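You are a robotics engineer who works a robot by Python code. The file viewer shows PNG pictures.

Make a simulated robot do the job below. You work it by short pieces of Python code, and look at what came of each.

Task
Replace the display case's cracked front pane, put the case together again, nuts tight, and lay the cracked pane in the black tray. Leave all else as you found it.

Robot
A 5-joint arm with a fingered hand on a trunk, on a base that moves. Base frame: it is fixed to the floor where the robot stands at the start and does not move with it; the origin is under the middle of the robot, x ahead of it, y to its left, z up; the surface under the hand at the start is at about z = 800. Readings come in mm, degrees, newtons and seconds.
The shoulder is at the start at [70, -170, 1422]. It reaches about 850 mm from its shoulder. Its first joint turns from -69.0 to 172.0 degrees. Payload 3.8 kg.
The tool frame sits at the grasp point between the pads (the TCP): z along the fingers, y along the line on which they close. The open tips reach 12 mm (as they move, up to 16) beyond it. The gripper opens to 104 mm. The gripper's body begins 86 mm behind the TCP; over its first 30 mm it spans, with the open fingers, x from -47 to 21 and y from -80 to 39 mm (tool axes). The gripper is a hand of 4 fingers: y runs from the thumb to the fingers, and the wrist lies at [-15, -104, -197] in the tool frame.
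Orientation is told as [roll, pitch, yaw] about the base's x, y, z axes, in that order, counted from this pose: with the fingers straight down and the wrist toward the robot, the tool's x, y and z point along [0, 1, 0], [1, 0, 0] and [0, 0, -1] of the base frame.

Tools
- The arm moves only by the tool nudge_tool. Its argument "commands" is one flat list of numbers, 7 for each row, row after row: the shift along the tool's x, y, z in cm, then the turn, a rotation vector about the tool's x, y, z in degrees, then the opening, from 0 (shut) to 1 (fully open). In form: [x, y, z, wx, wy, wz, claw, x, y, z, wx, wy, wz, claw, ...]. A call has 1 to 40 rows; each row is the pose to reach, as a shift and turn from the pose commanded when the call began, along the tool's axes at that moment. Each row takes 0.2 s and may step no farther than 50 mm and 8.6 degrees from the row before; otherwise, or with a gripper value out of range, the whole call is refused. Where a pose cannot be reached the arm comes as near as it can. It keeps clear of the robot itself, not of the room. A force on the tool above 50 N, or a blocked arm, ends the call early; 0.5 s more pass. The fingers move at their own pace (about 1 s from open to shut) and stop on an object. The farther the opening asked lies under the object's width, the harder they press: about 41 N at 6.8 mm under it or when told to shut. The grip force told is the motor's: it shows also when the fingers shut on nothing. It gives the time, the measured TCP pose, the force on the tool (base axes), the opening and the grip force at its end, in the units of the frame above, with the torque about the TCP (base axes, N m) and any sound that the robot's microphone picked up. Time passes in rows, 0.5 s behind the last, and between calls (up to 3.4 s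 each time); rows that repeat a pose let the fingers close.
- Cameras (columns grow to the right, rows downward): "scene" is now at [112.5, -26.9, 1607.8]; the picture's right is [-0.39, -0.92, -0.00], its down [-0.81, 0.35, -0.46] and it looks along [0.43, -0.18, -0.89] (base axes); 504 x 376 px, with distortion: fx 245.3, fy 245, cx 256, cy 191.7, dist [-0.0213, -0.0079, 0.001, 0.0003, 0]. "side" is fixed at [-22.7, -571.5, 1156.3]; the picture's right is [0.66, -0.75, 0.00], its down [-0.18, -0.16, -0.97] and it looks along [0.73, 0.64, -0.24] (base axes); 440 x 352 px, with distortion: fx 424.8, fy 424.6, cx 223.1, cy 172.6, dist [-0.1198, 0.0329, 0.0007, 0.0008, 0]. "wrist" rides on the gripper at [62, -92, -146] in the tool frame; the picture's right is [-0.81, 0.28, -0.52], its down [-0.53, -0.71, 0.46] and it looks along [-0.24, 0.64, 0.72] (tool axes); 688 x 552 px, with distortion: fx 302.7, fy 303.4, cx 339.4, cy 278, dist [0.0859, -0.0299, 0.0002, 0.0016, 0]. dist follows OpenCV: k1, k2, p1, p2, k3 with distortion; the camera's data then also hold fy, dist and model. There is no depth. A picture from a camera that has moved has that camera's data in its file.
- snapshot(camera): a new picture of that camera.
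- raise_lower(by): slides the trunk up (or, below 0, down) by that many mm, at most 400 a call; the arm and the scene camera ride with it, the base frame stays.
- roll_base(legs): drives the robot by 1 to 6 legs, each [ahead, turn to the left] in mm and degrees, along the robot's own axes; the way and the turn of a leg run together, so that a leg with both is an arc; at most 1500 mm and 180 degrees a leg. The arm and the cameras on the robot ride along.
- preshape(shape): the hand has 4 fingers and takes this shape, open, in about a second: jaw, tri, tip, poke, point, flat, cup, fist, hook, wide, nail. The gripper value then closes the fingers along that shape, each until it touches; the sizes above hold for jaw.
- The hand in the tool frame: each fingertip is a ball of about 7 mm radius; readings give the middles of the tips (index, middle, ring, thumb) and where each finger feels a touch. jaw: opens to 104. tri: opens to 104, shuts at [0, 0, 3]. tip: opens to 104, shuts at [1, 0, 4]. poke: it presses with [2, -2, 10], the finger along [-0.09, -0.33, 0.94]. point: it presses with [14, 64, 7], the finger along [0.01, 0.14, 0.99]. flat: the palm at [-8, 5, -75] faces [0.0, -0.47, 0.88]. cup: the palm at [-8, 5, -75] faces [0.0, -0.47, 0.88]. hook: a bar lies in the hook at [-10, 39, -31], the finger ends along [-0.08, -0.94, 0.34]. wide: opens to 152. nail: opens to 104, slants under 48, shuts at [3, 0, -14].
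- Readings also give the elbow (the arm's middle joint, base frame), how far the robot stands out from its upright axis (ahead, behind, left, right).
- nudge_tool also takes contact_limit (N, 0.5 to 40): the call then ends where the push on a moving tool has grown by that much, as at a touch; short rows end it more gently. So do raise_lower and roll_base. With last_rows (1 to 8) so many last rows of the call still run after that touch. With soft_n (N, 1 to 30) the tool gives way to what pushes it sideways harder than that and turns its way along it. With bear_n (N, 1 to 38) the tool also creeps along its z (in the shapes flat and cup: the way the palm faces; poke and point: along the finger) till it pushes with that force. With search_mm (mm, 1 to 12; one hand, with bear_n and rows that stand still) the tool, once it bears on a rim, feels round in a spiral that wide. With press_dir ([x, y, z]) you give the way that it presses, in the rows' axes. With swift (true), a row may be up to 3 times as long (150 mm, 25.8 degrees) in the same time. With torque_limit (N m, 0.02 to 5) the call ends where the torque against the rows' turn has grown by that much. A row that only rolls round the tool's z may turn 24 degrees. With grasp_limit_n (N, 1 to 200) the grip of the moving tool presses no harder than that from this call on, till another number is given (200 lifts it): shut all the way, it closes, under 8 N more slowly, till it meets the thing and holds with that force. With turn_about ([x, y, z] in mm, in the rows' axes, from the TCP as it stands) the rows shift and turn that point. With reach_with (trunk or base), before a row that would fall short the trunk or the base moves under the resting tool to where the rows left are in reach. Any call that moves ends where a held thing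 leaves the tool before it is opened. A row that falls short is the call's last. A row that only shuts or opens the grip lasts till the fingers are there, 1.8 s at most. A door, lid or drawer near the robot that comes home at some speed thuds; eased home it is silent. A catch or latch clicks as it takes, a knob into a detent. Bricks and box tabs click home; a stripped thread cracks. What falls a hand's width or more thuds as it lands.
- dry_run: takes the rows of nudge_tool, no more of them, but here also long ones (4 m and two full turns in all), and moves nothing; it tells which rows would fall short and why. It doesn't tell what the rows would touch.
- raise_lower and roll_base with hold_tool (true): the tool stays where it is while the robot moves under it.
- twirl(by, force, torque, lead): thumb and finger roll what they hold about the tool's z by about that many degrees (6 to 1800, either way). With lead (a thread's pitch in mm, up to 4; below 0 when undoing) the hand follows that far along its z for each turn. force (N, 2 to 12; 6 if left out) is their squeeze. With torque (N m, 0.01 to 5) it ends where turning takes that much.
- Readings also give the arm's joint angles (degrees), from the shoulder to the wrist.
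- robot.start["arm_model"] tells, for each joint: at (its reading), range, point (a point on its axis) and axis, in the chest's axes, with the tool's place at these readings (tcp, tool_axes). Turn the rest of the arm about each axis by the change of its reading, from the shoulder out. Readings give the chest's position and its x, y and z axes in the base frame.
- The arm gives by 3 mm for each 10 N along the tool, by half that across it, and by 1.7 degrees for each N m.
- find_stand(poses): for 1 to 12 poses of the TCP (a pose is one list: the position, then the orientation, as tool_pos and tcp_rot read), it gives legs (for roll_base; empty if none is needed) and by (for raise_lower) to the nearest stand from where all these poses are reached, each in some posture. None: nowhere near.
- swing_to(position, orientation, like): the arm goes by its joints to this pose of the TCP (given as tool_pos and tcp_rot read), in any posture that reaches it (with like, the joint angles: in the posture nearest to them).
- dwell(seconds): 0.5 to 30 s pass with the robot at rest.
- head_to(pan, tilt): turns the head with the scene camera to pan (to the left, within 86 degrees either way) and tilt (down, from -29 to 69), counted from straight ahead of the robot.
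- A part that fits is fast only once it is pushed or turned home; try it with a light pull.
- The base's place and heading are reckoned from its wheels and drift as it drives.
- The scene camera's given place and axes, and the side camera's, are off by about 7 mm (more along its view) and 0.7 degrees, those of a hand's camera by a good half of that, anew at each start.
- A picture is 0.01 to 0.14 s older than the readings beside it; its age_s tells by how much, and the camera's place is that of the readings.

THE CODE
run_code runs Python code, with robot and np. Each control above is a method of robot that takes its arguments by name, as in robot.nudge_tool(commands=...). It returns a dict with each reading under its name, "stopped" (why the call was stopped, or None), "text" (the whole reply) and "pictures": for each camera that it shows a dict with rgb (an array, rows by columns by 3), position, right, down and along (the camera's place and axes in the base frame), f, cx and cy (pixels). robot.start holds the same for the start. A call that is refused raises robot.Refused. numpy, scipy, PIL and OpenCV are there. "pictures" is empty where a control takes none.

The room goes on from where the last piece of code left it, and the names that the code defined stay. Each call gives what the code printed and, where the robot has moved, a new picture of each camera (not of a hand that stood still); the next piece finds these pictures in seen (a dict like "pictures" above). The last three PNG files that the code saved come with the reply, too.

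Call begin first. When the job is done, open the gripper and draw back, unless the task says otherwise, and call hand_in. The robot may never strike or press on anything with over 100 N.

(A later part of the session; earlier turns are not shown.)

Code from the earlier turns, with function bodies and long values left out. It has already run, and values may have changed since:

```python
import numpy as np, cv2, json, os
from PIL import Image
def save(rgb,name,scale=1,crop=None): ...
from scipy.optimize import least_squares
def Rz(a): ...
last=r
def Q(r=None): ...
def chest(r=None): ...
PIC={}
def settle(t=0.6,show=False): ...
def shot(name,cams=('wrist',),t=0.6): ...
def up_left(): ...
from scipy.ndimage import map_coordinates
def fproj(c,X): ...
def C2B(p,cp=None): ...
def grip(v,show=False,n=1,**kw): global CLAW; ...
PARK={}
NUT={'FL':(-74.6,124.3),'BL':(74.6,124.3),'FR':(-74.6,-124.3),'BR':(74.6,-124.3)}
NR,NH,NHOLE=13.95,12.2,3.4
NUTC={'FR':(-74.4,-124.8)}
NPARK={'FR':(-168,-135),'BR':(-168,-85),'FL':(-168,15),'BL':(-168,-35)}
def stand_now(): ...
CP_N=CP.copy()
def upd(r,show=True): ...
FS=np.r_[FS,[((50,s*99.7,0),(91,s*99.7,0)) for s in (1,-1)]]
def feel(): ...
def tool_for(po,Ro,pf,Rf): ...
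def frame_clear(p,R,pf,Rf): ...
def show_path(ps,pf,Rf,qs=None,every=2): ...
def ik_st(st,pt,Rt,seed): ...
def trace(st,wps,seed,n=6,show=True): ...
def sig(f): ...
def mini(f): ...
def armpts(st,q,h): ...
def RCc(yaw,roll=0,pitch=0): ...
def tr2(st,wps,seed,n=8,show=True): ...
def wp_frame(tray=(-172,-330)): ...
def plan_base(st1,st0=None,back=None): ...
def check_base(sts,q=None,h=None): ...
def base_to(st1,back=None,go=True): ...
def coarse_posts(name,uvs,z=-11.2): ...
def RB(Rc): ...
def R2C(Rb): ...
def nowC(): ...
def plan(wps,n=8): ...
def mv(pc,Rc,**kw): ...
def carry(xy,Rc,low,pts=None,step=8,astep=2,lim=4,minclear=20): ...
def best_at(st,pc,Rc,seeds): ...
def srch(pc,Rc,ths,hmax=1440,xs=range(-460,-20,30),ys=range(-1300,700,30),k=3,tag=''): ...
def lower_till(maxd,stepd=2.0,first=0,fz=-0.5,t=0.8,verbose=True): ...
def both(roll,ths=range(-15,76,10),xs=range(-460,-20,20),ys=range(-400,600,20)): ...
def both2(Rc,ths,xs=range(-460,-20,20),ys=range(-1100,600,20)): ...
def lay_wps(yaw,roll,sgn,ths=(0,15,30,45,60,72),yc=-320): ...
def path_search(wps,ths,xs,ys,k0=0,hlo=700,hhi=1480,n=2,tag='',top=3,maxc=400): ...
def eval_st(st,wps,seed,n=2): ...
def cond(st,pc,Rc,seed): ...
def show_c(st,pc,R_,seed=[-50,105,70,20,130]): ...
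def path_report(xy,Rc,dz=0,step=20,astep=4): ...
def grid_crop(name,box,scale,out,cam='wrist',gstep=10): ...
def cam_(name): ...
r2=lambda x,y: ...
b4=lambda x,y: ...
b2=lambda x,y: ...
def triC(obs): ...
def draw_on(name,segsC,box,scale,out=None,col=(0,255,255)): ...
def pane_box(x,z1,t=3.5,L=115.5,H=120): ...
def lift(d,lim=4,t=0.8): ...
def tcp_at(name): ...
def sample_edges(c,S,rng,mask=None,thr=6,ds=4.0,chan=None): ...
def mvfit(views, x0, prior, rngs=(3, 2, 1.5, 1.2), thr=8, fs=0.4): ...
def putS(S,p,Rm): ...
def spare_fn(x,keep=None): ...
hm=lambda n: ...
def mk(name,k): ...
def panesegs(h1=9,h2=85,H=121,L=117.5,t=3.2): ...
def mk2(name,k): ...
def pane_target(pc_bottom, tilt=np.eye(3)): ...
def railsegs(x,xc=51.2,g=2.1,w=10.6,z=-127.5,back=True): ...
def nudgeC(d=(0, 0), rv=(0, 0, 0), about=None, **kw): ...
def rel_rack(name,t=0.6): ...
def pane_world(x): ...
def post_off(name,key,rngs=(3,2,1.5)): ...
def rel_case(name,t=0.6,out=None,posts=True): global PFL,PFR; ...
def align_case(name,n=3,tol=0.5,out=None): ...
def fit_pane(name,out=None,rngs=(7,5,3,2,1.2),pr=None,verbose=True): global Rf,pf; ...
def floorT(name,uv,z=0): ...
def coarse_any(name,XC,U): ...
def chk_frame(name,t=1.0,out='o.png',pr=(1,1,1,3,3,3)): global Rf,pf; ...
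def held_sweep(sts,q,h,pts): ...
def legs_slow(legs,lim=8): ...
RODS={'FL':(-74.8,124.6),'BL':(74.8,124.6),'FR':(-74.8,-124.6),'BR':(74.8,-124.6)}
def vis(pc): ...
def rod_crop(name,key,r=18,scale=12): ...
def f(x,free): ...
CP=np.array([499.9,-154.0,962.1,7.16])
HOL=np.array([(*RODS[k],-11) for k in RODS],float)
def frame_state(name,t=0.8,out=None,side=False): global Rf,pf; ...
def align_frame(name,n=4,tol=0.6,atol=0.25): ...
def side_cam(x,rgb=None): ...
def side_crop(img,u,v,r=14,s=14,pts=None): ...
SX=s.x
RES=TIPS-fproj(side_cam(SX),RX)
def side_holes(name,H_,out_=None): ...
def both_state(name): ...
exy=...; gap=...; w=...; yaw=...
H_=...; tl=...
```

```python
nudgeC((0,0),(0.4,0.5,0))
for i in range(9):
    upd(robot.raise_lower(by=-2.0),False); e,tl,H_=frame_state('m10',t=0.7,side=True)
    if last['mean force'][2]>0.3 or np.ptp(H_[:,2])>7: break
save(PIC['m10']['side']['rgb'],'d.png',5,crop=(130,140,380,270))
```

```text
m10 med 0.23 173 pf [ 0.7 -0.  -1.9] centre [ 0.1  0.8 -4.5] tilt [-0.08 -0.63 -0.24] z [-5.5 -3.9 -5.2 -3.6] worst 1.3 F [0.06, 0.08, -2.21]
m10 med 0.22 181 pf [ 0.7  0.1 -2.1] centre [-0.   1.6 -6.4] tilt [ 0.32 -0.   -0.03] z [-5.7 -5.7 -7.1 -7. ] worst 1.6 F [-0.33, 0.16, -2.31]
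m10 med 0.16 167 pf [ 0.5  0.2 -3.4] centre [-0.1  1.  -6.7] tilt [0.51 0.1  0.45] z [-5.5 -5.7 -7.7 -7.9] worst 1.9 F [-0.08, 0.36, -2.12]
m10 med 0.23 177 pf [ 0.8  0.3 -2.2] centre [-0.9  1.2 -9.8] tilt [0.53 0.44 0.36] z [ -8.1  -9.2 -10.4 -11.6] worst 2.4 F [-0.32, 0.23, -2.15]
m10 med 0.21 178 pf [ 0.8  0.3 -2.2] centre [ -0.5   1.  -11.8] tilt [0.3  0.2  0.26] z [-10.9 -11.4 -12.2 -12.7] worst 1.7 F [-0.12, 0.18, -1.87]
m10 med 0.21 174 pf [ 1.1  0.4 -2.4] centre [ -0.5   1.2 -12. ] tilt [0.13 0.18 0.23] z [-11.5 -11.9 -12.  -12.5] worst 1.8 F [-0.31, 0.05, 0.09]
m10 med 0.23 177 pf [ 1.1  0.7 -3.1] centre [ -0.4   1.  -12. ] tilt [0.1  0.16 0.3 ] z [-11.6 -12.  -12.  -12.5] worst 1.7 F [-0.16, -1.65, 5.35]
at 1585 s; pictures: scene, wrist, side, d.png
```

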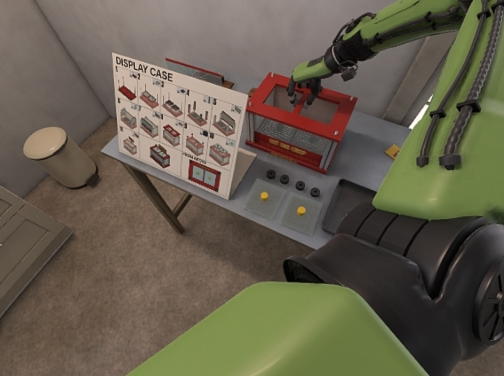

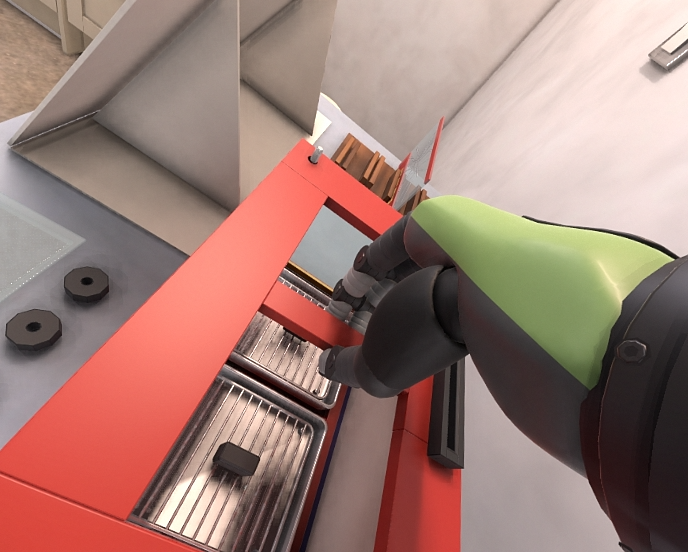

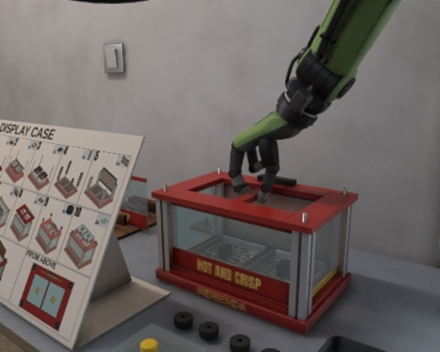

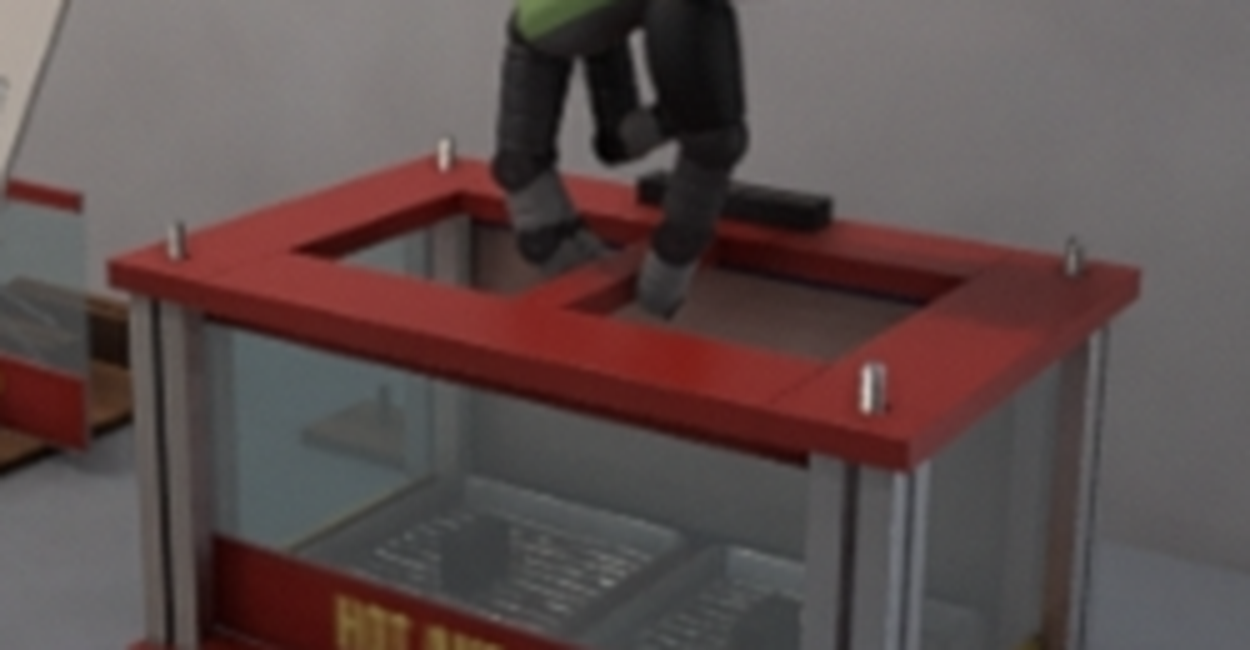

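```python
upd(robot.raise_lower(by=2.0),False); settle(0.5)
grip(0.42); settle(0.8); feel()
upd(robot.raise_lower(by=40,contact_limit=2),False); settle(0.5)
upd(robot.raise_lower(by=float(min(170,up_left()-5))),False); settle(0.5)
shot('n0',('wrist','side')); print(nowC()[0])
for n in ['nutsegs','fitnut','nutz','relnut','center_nut','approach_nut','unscrew','pulltest','park_nut','release_nut','nut_in_tool','loc']:
    print('##',n,sig(globals()[n]),mini(globals()[n]),'\n')
print(NUT,NPARK,PARK,NR,NH,NHOLE,CP_N,NUTC)
```

```text
F [-0.4, 0.27, 0.18] M [0.0, 0.05, -0.02] w 44.1 g 0.1 touch None
[  0.76   2.22 204.06]
## nutsegs (x, R=<big>, o=None, vis=None) IF_FALSE (len(x)bool(>)4); J; r=NR; IF_FALSE (len(x)bool(>)5); J; h=NH; IF_FALSE (len(x)bool(>)6); J; rh=NHOLE; t=np.radians((x[3]+(36*np.arange(11)))); ('u', 'x')=(np.c_[[np.cos(t),np.sin(t),(0*t)]]@R.T); ('top', 'h')=(x[6][None:3]+(r*u)); dn=(-x[5]*R[[:,2]]); #SWAP; #SWAP; ('i', 'top')=FOR []; #LIST_APPEND; J; [i[i],top[(i+1)]]; #SWAP; i=range(10); #SWAP; #SWAP; ('i', 'x')=FOR []; #LIST_APPEND; J; [(i[None:3]+(rh*u[i])),(x[None:3]+(rh*u[(i+1)]))]; #SWAP; i=range(10); S=(?+x[4]); #SWAP; #SWAP; ('i', 'top')=FOR []; #LIST_APPEND; J; [(i[i]+dn),(top[(i+1)]+dn)]; #SWAP; i=vis; #SWAP; #BUILD_SET; #SWAP; ('i', 'i')=FOR i; #SET_ADD; J; ((vis+1)%10); #SWAP; i=set(vis); #SWAP; #SWAP; ('i', 'top')=FOR []; #LIST_APPEND; J; [i[i],(top[i]+dn)]; #SWAP; i=?((S|sorted)); S=(?+=(?+?)); RET np.array(S); #SWAP; ?; #SWAP; i=?; #RERAISE; #SWAP; ?; #SWAP; i=?; #RERAISE; #SWAP; ?; #SWAP; i=?; #RERAISE; #SWAP; ?; #SWAP; i=?; #RERAISE; #SWAP; ?; #SWAP; i=?; #RERAISE 

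## fitnut (name, ctr, prior=(2, 2, 2), free=False, mask=None, rngs=(3, 2, 1.5)) c=corr(PIC[name]['wrist'],HE); best=None; a=FOR (0, 9, 18, 27); ('t', 'c')=np.radians(((a+18)+(36*np.arange(10)))); d=(?['position']-ctr); #SWAP; #SWAP; i=FOR []; #CALL_FUNCTION_EX; IF_TRUE (0.25bool(>)(np.hypot*d[None:2])); J; #LIST_APPEND; J; i; vis=((np.cos(t[i])*d[0])+(np.sin(t[i])*d[1])); i=i; x0=np.r_[[ctr,a]]; pr=np.r_[[prior,30]]; IF_FALSE free; x0=np.r_[[x0,NR,NH,NHOLE]]; pr=np.r_[[pr,2,3,1]]; #MAKE_FUNCTION; #SET_FUNCTION_ATTRIBUTEdefaults; fn=<code>; x=edgefit(c,fn,x0,pr,rngs,mask); med=^; m=^; sc=^; IF_NONE best; IF_TRUE (medbool(<)best[1]); J; best=[x,med,m,fn]; J; [vis]; x=best; med=^; m=^; fn=^; u=fproj(c,x[None:3])[0].astype(int); RET [x,med,drawsegs(c,fn(x),[max(0,(u[0]-45)),max(0,(u[1]-40)),(u[0]+35),(u[1]+45)],6,m)]; #SWAP; range(10); #SWAP; i=?; #RERAISE 

## nutz (name, key, z, pr=(0.5, 0.5, 3)) #LIST_APPEND; #CALL_INTRINSIC_1INTRINSIC_LIST_TO_TUPLE; #CALL_KW; ('x', 'med')=('prior',); im=^; p=B2C(x[None:3]); print('nut',p,'ang',round((x[3]%36),1),'med',round(med,2)); RET [p,(x[3]%36),im] 

## relnut (key, z, name='t', t=0.5) #CALL_KW; c=('t',); pc=camtool(c)[0]; #LIST_APPEND; #CALL_INTRINSIC_1INTRINSIC_LIST_TO_TUPLE; #CALL_KW; ('x', 'med')=('prior',); im=^; RET [(B2C(pc)-B2C(x[None:3])),(x[3]%36),im] 

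## center_nut (key, z=15, tol=0.6) i=FOR range(3); ('e', 'a')=relnut(key,z); im=^; print('rel',e,round(a,1)); IF_FALSE (np.linalg.norm(e[None:2])bool(<)tol); ^; RET e; step((-0.75*e[None:2])); J; ?; RET e 

## approach_nut (key, yaw, via) #LIST_APPEND; #CALL_INTRINSIC_1INTRINSIC_LIST_TO_TUPLE; ('x', 'y')=FOR (NUT[key]+[yaw]); yw=^; ('qs', 'ps')=path_xy(C2B([x,y,0]),RC(yw),15); #MAKE_FUNCTION; #CALL_KW; ('end',); #CALL_KW; r=('step', 'show'); print(B2C(tcp()[0])); IF_TRUE r['stopped']; J; #RAISE_VARARGS; None; grip(0.45); settle(0.5); IF_FALSE (tcp()[0][2]bool(>)(CP[2]+85)); J; r=last; settle(0.5); #LIST_APPEND; #CALL_INTRINSIC_1INTRINSIC_LIST_TO_TUPLE; #CALL_KW; ('tol',); #CALL_KW; ('r', 'r')=('contact_limit',); IF_FALSE 3['stopped']; #RAISE_VARARGS; shot('t',('wrist', 'side')); #LIST_APPEND; #CALL_INTRINSIC_1INTRINSIC_LIST_TO_TUPLE; #CALL_KW; ('x', 'med')=('prior', 'rngs'); im=^; p=B2C(x[None:3]); print('nut',p,(x[3]%36),med); NUTC[key]=tuple(p[None:2]); ANG0[key]=(x[3]%36); #CALL_KW; ('tol',); #CALL_KW; ('r', 'r')=('contact_limit',); IF_FALSE 3['stopped']; #RAISE_VARARGS; shot(('seat'+key),('wrist', 'side')); print(B2C(tcp()[0])); RET nutz(('seat'+key),key,15,(1, 1, 0.3)) 

## unscrew (key, start=0) i=FOR range(start,6); zn=(15+(1.5*min(i,3))); zmove(((CP[2]+zn)-0.5)); settle(0.5); IF_FALSE (ibool(<)3); J; IF_FALSE (ibool(==)0); J; #CALL_KW; r=6(('by', 'force'),False); print(r['fingers rolled'],r['strokes'],r['stopped'],r['contact_force']); IF_TRUE (ibool(>=)2); J; IF_TRUE pulltest(3,2.5); J; #CALL_KW; r=3(('by', 'contact_limit'),False); IF_TRUE r['stopped']; #CALL_KW; 20(('by',),False); shot(('off'+key),('wrist', 'side')); print(last.get('touch')); robot.raise_lower; RET True; print('stopped while lifting'); upd; RET False; 14; RET False 

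## pulltest (d=3, lim=2.0) #CALL_KW; ('grasp_limit_n',); r=settle(0.6); f0=np.array(r['mean force']); z0=tcp()[0][2]; #CALL_KW; ('r', 'r')=lim(('by', 'contact_limit'),False); ('st', 'r')=d['stopped']; f1=robot.raise_lower['contact_force']; r=settle(0.8); print('pull: f0',f0,'f at end',f1,'f',r['mean force'],'dz',round((tcp()[0][2]-z0),1),'w',r['width'],'g',r['grasp_force'],'stop',bool(st)); #UNARY_NOT; RET st 

## park_nut (key, via) IF_FALSE (up_left()bool(>)2); #CALL_KW; J; None; settle(0.5); #LIST_APPEND; #CALL_INTRINSIC_1INTRINSIC_LIST_TO_TUPLE; ('x', 'y')=FOR (NPARK[key]+[60]); yw=^; #CALL_KW; r=('step', 'show'); print(B2C(tcp()[0])); IF_TRUE r['stopped']; J; #RAISE_VARARGS; None; settle(0.5); zmove(828); settle(0.5); #CALL_KW; r=2.2(('by', 'contact_limit')); r=settle(1); print(r['mean force'],B2C(tcp()[0])); RET r 

## release_nut (key) PARK[key]=[tcp()[0],Q().copy()]; grip(0.36); shot(('park'+key)); #CALL_KW; up_left()(('by',),False); settle(0.5); RET None 

## nut_in_tool (name, guess=(0, 0, -0.5), prior=(3, 3, 0.01)) c=PIC[name]['wrist']; ('p', 'R')=camtool(c); #CALL_KW; ('x', 'med')=('prior',); ('im', 'R')=^; RET (^.T@(x[None:3]-p)) 

## loc (name, Pp=None, cp=None, rngs=(5, 3, 2), use=None, sp=20, sr=0.15, out=None, mask=None, show=True) IF_NOT_NONE Pp; J; Pp=Pp; IF_NOT_NONE cp; J; cp=cp; c0=corr(PIC[name]['wrist'],HE); ('r', 'mask')=PIC[name]['r']; IF_NOT_NONE CP; J; mask=mask; x=np.r_[[cp[None:4],0,0]].astype(float); rng=FOR rngs; M=meas_parts(c0,Pp,x,rng,mask,use); #MAKE_FUNCTION; #SET_FUNCTION_ATTRIBUTEclosure; f=<code>; #CALL_KW; ('z', 'z')=('max_nfev',); x=20.x; J; x; #MAKE_FUNCTION; n=<code>(M.values()()); p=pose(r); R=^; p=((p+fkw(Q(r),r)[0])/2); #CALL_KW; Rm=('degrees',).as_matrix(); pc=(Rm.T@(p-x[None:3])); Rc=(Rm.T@R); IF_FALSE show; print(name,'n',n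,'med',round(float(np.median(np.abs(z.fun[None:n]))),2),'model pose',x,'TCP in model',pc,R2rpy(Rc)); IF_FALSE out; #SWAP; #SWAP; k=FOR []; v=^; IF_NONE use; IF_TRUE (k in use); J; #LIST_APPEND; J; place(v[0],x); #SWAP; v=v; k=k; Image.fromarray(overlay(c0,Pp.items(),2,np.vstack(list(M.values()))[[:,3:5]])).save(out); RET [x,pc,Rc]; #SWAP; True; #SWAP; v=[x[4],x[5],x[3]]; k='xyz'; #RERAISE 

{'FL': (-74.6, 124.3), 'BL': (74.6, 124.3), 'FR': (-74.6, -124.3), 'BR': (74.6, -124.3)} {'FR': (-168, -135), 'BR': (-168, -85), 'FL': (-168, 12), 'BL': (-168, -35)} {'lidR': (array([ 269.01, -316.51,  824.06]), array([-55.2,  55.2,  86.2,   7.1,  51.4])), 'lidL': (array([ 257.54, -206.21,  822.99]), array([-54.9,  55. , 109.8, -16.2,  51.4])), 'FR': (array([ 349.35, -325.63,  813.32]), array([-60.6,  78.4,  78.9,  29.1,  53.5])), 'BR': (array([ 347.39, -276.86,  812.92]), array([-59.9,  80.1,  88.2,  19.3,  55.3])), 'BL': (array([ 341.94, -225.52,  813.06]), array([-59.1,  82.7,  97.7,   9.6,  58. ])), 'FL': (array([ 337.02, -181.37,  814.35]), array([-58. ,  86.2, 106.3,   0.9,  61.3]))} 13.95 12.2 3.4 [ 505.6  -176.7   961.4     5.37] {'FR': (-74.4, -124.8), 'BR': (np.float64(75.57149690407495), np.float64(-125.27437171118112)), 'BL': (np.float64(75.71027721495399), np.float64(125.29653684016182)), 'FL': (np.float64(-74.0742616775397), np.float64(125.1563835384068))}
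at 1595 s; pictures: scene, wrist, side
```

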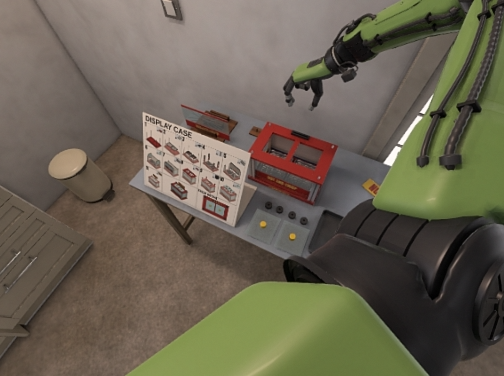

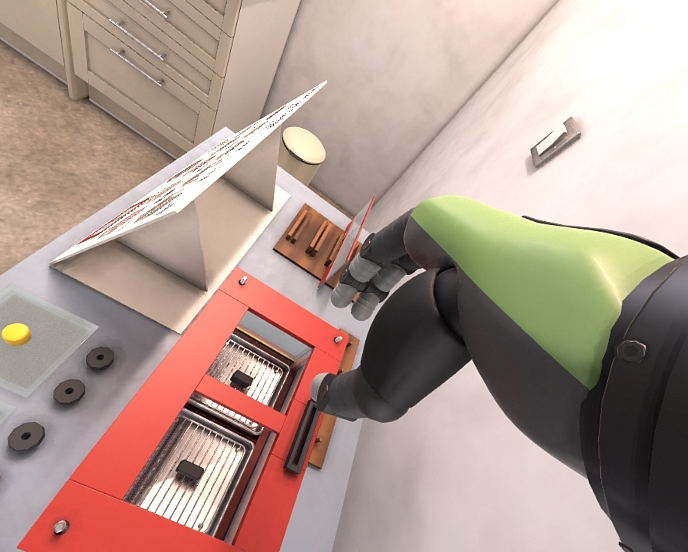

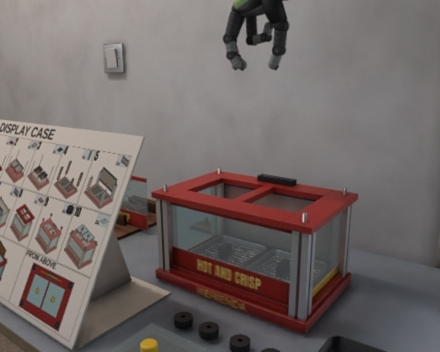

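```python
base_to([-142,-28,30.4])
shot('n1',('wrist','scene')); save(PIC['n1']['wrist']['rgb'],'w.png',2); print(nowC()[0])
print(fproj(cam_('n1'),C2B(np.array([[*RODS[k],0] for k in RODS]))).round())
```

```text
legs [[0.0, 24.5], [410.3, 0.0], [0.0, -55.8]]
base clear 55 arm-sheet [387. 257. 145. 221.  84.] max C x 62 low z 204
t 1601.9 pos [536.9, -126.9, 1166.1] rot [0.6, -0.5, 67.3] F [-0.1, -0.1, 0.3] w 44.1 g 0.1 q [-46.9, 117.1, 79.7, 31.1, 93.9] h 1454.7 base [-148.1, -44.2, 36.9]  
stand [-144.11  -38.97   29.68]
[ 39.96  21.88 204.54]
[[123. 309.]
 [269. 314.]
 [ 70. 668.]
 [287. 580.]]
at 1604 s; pictures: scene, wrist, side, w.png
```

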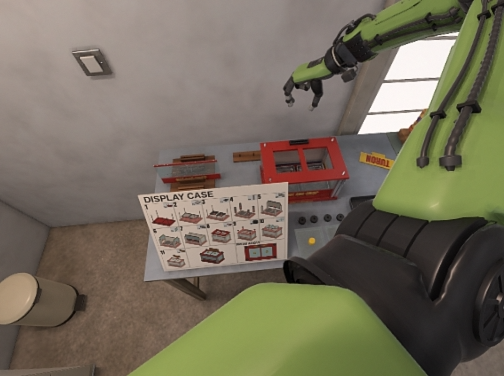

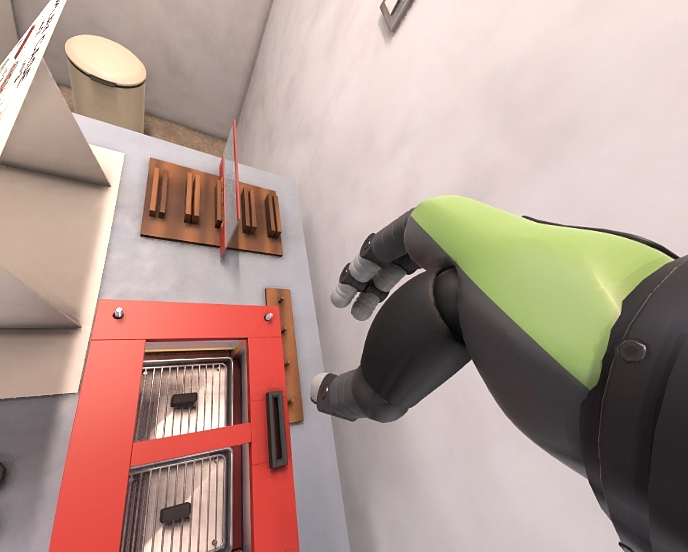

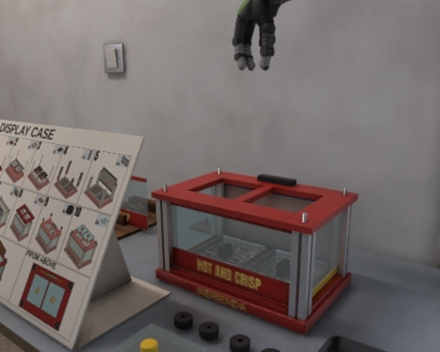

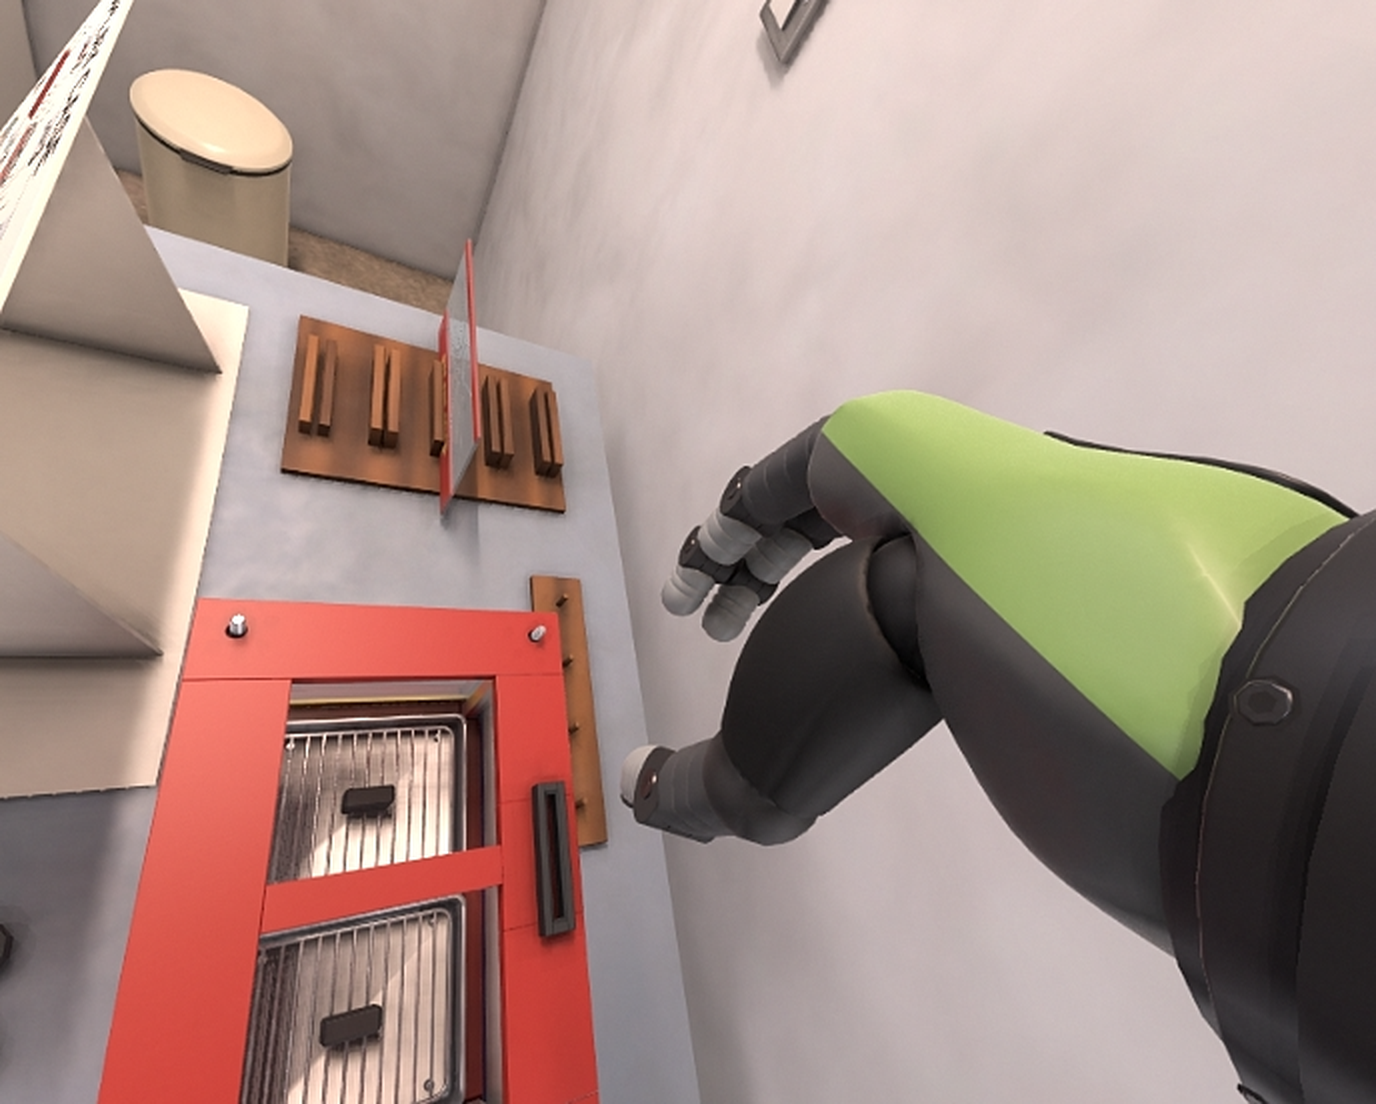

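```python
def reloc(name,S=None,span=18,out=None,set_=True):
    global CP
    S=FS if S is None else S; c=cam_(name); m=hm(name)
    g=cv2.GaussianBlur(c['rgb'].astype(np.float32),(0,0),1.5); gm=np.sqrt(sum(cv2.Sobel(g[...,k],cv2.CV_32F,1,0)**2+cv2.Sobel(g[...,k],cv2.CV_32F,0,1)**2 for k in range(3))); gm=np.minimum(gm,120)*(m==0)
    P_=np.concatenate([np.linspace(a,b,max(2,int(np.linalg.norm(b-a)/8))) for a,b in S]); cand=[]
    for dy in np.arange(-1.5,1.6,0.75):
        B_=P_@Rz(CP[3]+dy).T+CP[:3]
        for dx in np.arange(-span,span+1,2.):
            for dyy in np.arange(-span,span+1,2.):
                uv=fproj(c,B_+[dx,dyy,0]); cand.append((map_coordinates(gm,[uv[:,1],uv[:,0]],order=1).sum(),dx,dyy,dy))
    _,dx,dyy,dy=max(cand)
    fn=lambda x:S@Rz(x[3]).T+x[:3]
    x,med,E_,sd=mvfit([(c,fn,m)],CP+[dx,dyy,0,dy],(4,4,0.5,1),rngs=(3,2,1.5,1.2)); print(name,'case',x,'med',round(med,2),len(E_[0]),'shift',(x-CP).round(1))
    if set_: CP=np.array([x[0],x[1],962.1,x[3]])
    if out: draw_on(name,S,(0,0,688,552),2,out)
    return x
reloc('n1',out='o.png'); st=stand_now(); print(st)
NPOS={'FR':(-169,-134),'BR':(-167,-85),'BL':(-167.5,-33),'FL':(-168,11)}; NY={'FR':45,'BR':20,'BL':28,'FL':85}
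for k in NPOS: print(k,'pick',show_c(st,(*NPOS[k],-149),RCc(60),[-58,80,90,10,58]),'| rod',show_c(st,(*RODS[k],20),RCc(NY[k]),[-50,105,70,25,100]))
print(show_c(st,(-250,-118,-138),RCc(35),[-55,55,90,5,51]),show_c(st,(-250,-7,-138),RCc(35),[-55,55,110,-15,51]))
```

```text
n1 case [ 497.01 -161.31  964.33    7.55] med 0.3 283 shift [-2.9 -7.3  2.2  0.4]
[-138.99  -27.81   29.28]
FR pick h1313 g0.5 mg5 ac194 bc102 | rod h1440 g0.8 mg11 ac185 bc102
BR pick h1309 g0.5 mg6 ac148 bc102 | rod h1330 g1.2 mg11 ac194 bc102
BL pick h1297 g0.6 mg7 ac101 bc102 | rod h1276 g0.8 mg10 ac110 bc102
FL pick h1279 g0.7 mg8 ac64 bc102 | rod h1301 g1.4 mg19 ac43 bc102
h1400 g0.5 mg10 ac166 bc102 h1353 g0.9 mg11 ac55 bc102
at 1604 s; pictures: o.png
```

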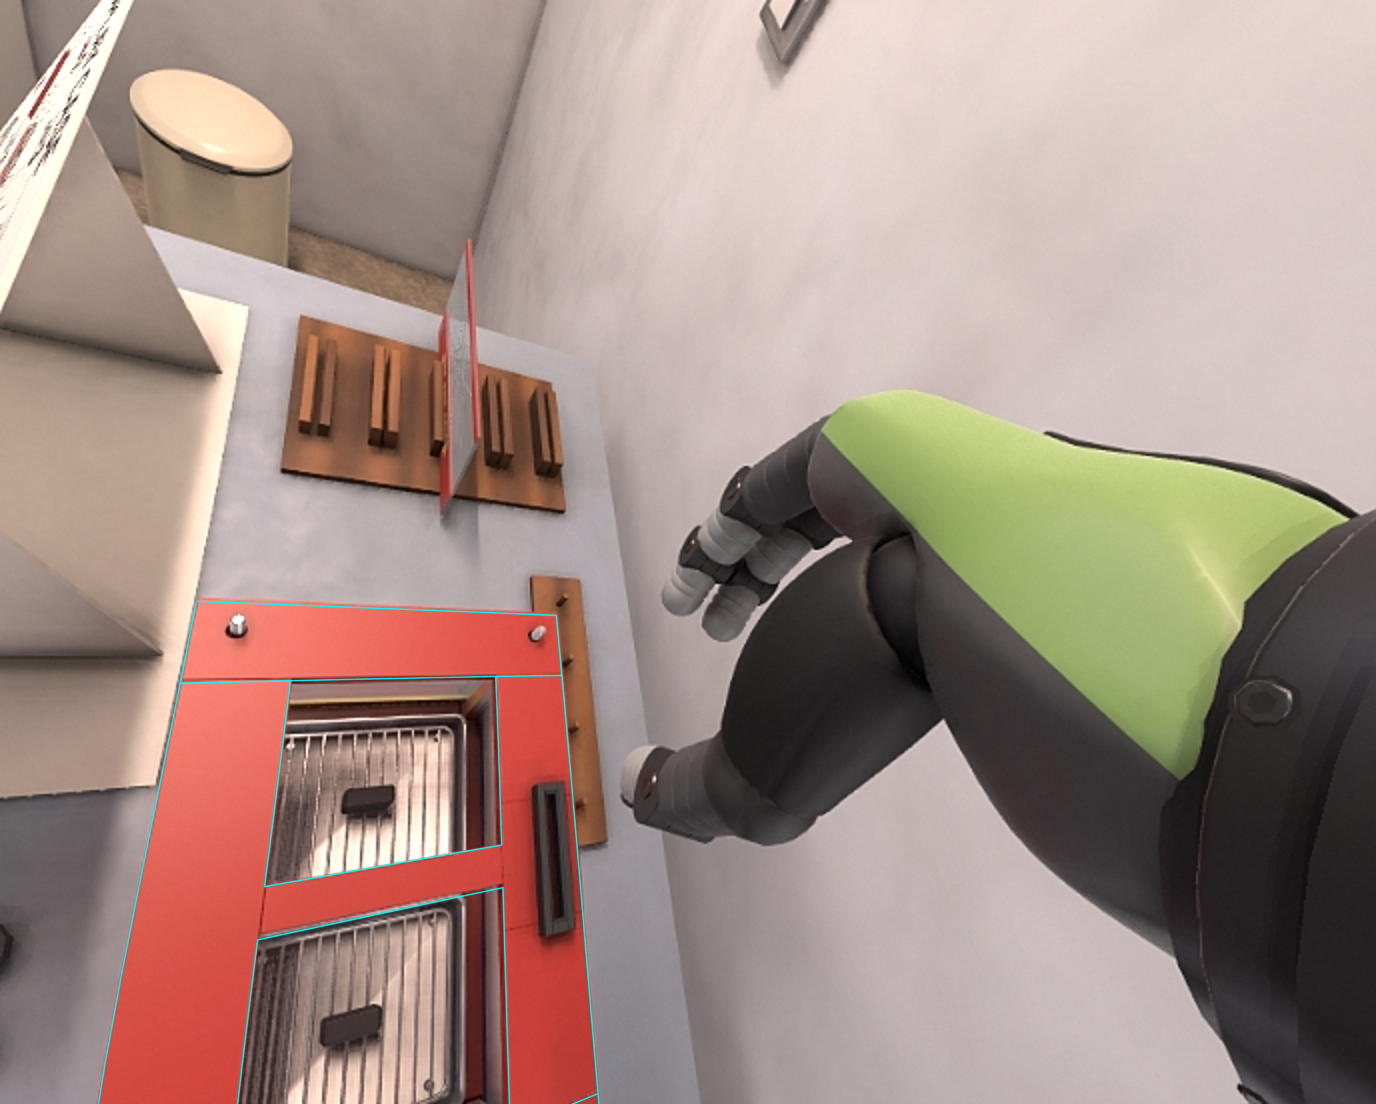

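```python
import inspect, types
fs=[k for k,v in globals().items() if isinstance(v,types.FunctionType)]
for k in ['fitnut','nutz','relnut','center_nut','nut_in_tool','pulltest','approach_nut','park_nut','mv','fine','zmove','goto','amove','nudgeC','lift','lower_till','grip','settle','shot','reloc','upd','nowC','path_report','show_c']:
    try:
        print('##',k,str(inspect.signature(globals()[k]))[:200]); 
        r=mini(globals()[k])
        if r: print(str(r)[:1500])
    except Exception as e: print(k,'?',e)
```

```text
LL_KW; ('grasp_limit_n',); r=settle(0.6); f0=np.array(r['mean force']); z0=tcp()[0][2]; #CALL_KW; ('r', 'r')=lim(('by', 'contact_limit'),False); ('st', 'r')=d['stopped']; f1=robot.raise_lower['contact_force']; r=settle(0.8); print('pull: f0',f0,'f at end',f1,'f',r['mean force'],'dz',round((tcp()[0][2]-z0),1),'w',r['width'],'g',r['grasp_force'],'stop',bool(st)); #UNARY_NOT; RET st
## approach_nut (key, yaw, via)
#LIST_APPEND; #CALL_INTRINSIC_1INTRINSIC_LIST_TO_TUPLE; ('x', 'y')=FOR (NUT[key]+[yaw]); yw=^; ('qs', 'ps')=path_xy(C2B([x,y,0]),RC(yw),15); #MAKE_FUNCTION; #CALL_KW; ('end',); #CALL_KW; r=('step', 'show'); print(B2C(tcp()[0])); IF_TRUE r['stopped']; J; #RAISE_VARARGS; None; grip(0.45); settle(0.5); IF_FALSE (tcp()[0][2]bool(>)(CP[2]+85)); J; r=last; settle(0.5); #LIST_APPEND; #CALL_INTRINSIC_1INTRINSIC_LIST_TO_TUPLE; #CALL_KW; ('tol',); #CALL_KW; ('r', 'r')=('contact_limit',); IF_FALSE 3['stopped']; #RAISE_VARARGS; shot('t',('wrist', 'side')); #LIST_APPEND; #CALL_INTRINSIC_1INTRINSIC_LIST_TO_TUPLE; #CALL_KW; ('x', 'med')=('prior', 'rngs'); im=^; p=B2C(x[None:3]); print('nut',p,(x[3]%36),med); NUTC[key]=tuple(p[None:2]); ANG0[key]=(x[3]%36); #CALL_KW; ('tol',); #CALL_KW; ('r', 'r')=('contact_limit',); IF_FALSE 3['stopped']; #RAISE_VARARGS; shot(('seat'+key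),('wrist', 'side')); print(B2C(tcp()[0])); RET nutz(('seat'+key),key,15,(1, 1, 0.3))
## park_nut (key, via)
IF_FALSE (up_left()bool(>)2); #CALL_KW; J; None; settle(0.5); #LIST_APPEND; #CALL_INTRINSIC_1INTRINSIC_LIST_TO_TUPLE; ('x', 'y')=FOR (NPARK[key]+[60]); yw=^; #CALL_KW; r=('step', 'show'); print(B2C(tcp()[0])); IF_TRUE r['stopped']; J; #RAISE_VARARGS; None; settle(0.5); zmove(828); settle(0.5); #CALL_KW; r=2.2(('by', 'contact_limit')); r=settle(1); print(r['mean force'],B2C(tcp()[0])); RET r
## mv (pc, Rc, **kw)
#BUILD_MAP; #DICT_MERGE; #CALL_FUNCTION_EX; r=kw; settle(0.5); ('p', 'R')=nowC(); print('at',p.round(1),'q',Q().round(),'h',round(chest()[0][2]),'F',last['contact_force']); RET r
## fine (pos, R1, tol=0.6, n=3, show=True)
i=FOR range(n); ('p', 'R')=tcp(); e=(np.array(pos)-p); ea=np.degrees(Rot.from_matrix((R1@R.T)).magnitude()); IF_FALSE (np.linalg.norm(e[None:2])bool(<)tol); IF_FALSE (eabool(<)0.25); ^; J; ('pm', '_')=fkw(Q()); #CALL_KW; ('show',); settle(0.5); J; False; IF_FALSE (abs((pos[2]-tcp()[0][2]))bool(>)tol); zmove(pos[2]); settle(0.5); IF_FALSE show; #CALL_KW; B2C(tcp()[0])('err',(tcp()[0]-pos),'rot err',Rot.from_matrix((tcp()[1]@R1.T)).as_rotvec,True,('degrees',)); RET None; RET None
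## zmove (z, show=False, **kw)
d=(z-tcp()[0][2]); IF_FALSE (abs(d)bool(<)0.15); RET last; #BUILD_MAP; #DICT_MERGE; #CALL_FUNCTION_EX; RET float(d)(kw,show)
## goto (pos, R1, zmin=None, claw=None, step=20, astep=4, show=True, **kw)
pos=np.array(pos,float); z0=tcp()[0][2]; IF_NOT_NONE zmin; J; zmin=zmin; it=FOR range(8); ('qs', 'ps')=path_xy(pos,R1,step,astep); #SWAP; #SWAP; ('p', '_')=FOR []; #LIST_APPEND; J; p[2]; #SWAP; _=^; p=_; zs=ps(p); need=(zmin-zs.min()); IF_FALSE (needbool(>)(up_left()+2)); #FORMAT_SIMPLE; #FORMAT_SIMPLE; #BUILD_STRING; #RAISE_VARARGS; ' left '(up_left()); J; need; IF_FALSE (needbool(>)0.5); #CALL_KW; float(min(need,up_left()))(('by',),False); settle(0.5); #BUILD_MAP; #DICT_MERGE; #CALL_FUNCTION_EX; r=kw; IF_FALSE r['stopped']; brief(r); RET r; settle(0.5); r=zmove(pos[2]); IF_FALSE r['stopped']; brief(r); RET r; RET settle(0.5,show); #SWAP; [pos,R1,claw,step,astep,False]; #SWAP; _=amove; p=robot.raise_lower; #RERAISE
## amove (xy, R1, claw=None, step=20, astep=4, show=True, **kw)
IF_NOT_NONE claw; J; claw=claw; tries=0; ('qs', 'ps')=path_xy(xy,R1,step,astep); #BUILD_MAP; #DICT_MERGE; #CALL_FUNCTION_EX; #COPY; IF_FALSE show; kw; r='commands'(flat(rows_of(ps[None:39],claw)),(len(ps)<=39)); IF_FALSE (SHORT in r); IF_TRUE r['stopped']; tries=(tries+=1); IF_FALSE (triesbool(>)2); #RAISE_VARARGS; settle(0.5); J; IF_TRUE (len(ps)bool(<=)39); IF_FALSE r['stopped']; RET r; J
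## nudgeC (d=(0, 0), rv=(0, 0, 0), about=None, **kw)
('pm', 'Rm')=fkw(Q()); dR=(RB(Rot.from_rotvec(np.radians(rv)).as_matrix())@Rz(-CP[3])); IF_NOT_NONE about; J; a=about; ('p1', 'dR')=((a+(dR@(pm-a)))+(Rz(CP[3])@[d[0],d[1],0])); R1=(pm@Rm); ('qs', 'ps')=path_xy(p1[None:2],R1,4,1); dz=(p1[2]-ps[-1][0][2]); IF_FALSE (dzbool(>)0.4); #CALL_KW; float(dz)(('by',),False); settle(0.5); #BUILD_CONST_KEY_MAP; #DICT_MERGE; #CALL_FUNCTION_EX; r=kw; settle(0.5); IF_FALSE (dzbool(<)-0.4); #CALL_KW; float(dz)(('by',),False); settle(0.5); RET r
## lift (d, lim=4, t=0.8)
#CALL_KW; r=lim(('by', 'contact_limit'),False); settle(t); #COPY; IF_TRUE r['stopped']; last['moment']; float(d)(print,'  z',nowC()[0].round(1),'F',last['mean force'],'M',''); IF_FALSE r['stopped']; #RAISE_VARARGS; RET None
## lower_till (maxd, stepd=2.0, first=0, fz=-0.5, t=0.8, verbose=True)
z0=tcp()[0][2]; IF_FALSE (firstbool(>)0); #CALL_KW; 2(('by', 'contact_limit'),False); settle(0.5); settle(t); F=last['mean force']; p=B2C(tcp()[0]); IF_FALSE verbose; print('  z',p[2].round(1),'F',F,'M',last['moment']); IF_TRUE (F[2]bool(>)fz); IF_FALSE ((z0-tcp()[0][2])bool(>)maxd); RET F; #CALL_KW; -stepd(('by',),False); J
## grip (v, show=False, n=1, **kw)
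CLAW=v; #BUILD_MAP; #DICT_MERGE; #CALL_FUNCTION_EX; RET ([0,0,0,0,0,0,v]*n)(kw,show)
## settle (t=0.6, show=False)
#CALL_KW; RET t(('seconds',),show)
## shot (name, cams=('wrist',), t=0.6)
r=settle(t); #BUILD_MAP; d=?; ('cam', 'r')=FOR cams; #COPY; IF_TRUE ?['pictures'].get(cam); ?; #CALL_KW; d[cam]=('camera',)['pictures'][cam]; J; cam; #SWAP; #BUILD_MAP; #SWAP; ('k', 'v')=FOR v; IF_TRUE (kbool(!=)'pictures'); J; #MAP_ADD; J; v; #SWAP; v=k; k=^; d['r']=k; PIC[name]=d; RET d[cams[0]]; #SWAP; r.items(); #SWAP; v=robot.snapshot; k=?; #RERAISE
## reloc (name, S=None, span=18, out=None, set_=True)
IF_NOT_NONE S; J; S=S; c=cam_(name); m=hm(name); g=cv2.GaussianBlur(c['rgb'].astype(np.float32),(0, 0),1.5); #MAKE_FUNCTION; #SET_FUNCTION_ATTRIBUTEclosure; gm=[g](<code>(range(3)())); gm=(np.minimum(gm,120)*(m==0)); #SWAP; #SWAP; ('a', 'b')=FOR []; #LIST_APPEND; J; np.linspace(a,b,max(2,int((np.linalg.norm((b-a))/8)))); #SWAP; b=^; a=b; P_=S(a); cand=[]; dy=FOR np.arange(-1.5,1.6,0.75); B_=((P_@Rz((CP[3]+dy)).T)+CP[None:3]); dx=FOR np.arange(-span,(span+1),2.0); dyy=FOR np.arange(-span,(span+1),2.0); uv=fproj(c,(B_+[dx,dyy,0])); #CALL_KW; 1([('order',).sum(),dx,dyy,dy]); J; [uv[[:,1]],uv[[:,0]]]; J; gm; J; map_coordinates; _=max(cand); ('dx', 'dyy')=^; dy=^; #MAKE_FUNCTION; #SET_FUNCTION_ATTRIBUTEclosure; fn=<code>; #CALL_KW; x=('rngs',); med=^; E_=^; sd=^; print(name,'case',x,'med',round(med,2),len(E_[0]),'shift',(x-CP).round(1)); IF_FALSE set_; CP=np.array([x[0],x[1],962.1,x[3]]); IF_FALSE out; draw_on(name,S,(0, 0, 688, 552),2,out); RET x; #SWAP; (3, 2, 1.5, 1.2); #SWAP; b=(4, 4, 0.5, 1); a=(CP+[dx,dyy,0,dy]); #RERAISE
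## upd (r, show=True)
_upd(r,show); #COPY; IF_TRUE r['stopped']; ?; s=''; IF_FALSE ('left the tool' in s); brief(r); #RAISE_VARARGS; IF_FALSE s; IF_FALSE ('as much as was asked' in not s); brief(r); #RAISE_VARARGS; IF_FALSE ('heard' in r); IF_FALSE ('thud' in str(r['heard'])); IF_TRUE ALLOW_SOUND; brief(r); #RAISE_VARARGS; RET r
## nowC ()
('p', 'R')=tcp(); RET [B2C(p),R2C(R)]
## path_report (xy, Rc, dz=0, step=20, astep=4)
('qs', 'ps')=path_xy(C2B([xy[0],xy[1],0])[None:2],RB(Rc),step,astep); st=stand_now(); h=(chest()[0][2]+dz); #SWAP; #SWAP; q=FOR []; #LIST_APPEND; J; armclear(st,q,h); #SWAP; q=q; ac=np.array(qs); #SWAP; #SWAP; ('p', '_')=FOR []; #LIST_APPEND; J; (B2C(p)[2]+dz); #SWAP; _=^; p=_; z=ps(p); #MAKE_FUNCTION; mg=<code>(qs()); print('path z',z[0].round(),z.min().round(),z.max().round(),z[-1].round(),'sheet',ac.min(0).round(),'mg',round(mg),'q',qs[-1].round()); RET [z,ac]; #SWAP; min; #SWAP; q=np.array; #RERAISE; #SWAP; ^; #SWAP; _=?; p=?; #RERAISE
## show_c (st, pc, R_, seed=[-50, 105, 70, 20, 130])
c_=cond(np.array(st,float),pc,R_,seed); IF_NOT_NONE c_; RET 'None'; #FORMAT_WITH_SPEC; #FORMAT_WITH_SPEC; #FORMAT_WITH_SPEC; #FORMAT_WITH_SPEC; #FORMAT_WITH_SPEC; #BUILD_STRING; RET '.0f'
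at 1604 s; pictures: none, as the robot has not moved
```

```python
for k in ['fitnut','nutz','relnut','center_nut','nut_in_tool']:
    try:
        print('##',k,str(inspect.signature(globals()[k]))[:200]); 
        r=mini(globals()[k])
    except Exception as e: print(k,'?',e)
print([k for k in PIC.keys()])
```

```text
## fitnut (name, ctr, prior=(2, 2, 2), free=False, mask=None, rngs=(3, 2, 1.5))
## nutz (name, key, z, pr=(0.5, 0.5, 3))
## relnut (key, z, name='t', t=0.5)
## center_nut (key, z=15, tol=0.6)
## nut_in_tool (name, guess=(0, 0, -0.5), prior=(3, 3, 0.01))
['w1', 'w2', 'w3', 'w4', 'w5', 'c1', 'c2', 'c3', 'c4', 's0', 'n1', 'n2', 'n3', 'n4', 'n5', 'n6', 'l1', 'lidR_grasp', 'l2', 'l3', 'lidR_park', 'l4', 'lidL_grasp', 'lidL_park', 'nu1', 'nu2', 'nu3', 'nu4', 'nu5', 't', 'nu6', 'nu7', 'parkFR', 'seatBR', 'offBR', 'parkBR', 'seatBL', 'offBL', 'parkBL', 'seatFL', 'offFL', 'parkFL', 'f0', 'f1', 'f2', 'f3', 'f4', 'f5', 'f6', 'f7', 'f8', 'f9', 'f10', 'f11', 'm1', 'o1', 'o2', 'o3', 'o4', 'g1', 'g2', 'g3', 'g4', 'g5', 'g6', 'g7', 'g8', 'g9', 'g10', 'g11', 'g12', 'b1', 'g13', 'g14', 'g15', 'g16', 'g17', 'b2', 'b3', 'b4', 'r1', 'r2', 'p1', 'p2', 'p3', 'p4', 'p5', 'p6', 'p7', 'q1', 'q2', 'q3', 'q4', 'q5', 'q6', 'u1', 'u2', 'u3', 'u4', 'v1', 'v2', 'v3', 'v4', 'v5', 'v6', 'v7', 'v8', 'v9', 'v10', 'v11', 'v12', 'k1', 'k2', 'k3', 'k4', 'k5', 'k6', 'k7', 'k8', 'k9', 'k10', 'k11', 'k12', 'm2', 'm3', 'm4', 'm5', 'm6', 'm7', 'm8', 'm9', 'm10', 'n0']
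at 1604 s; pictures: none, as the robot has not moved
```

```python
from PIL import Image
shot('n2',('wrist','scene','side'))
Image.fromarray(PIC['n2']['wrist']['rgb']).resize((1376,1104),Image.LANCZOS).save('a.png')
Image.fromarray(PIC['n2']['scene']['rgb']).resize((1008,752),Image.LANCZOS).save('b.png')
Image.fromarray(PIC['n2']['side']['rgb']).resize((880,704),Image.LANCZOS).save('c.png')
print(nowC(), Q(), chest()[0])
```

```text
(array([ 43.94,  28.47, 204.56]), array([[-0.86,  0.5 , -0.  ],
       [ 0.5 ,  0.86,  0.01],
       [ 0.01,  0.01, -1.  ]])) [-47.  117.1  79.6  31.1  93.9] [-147.5  -46.9 1454.7]
at 1604 s; pictures: scene, wrist, side, a.png, b.png, c.png
```

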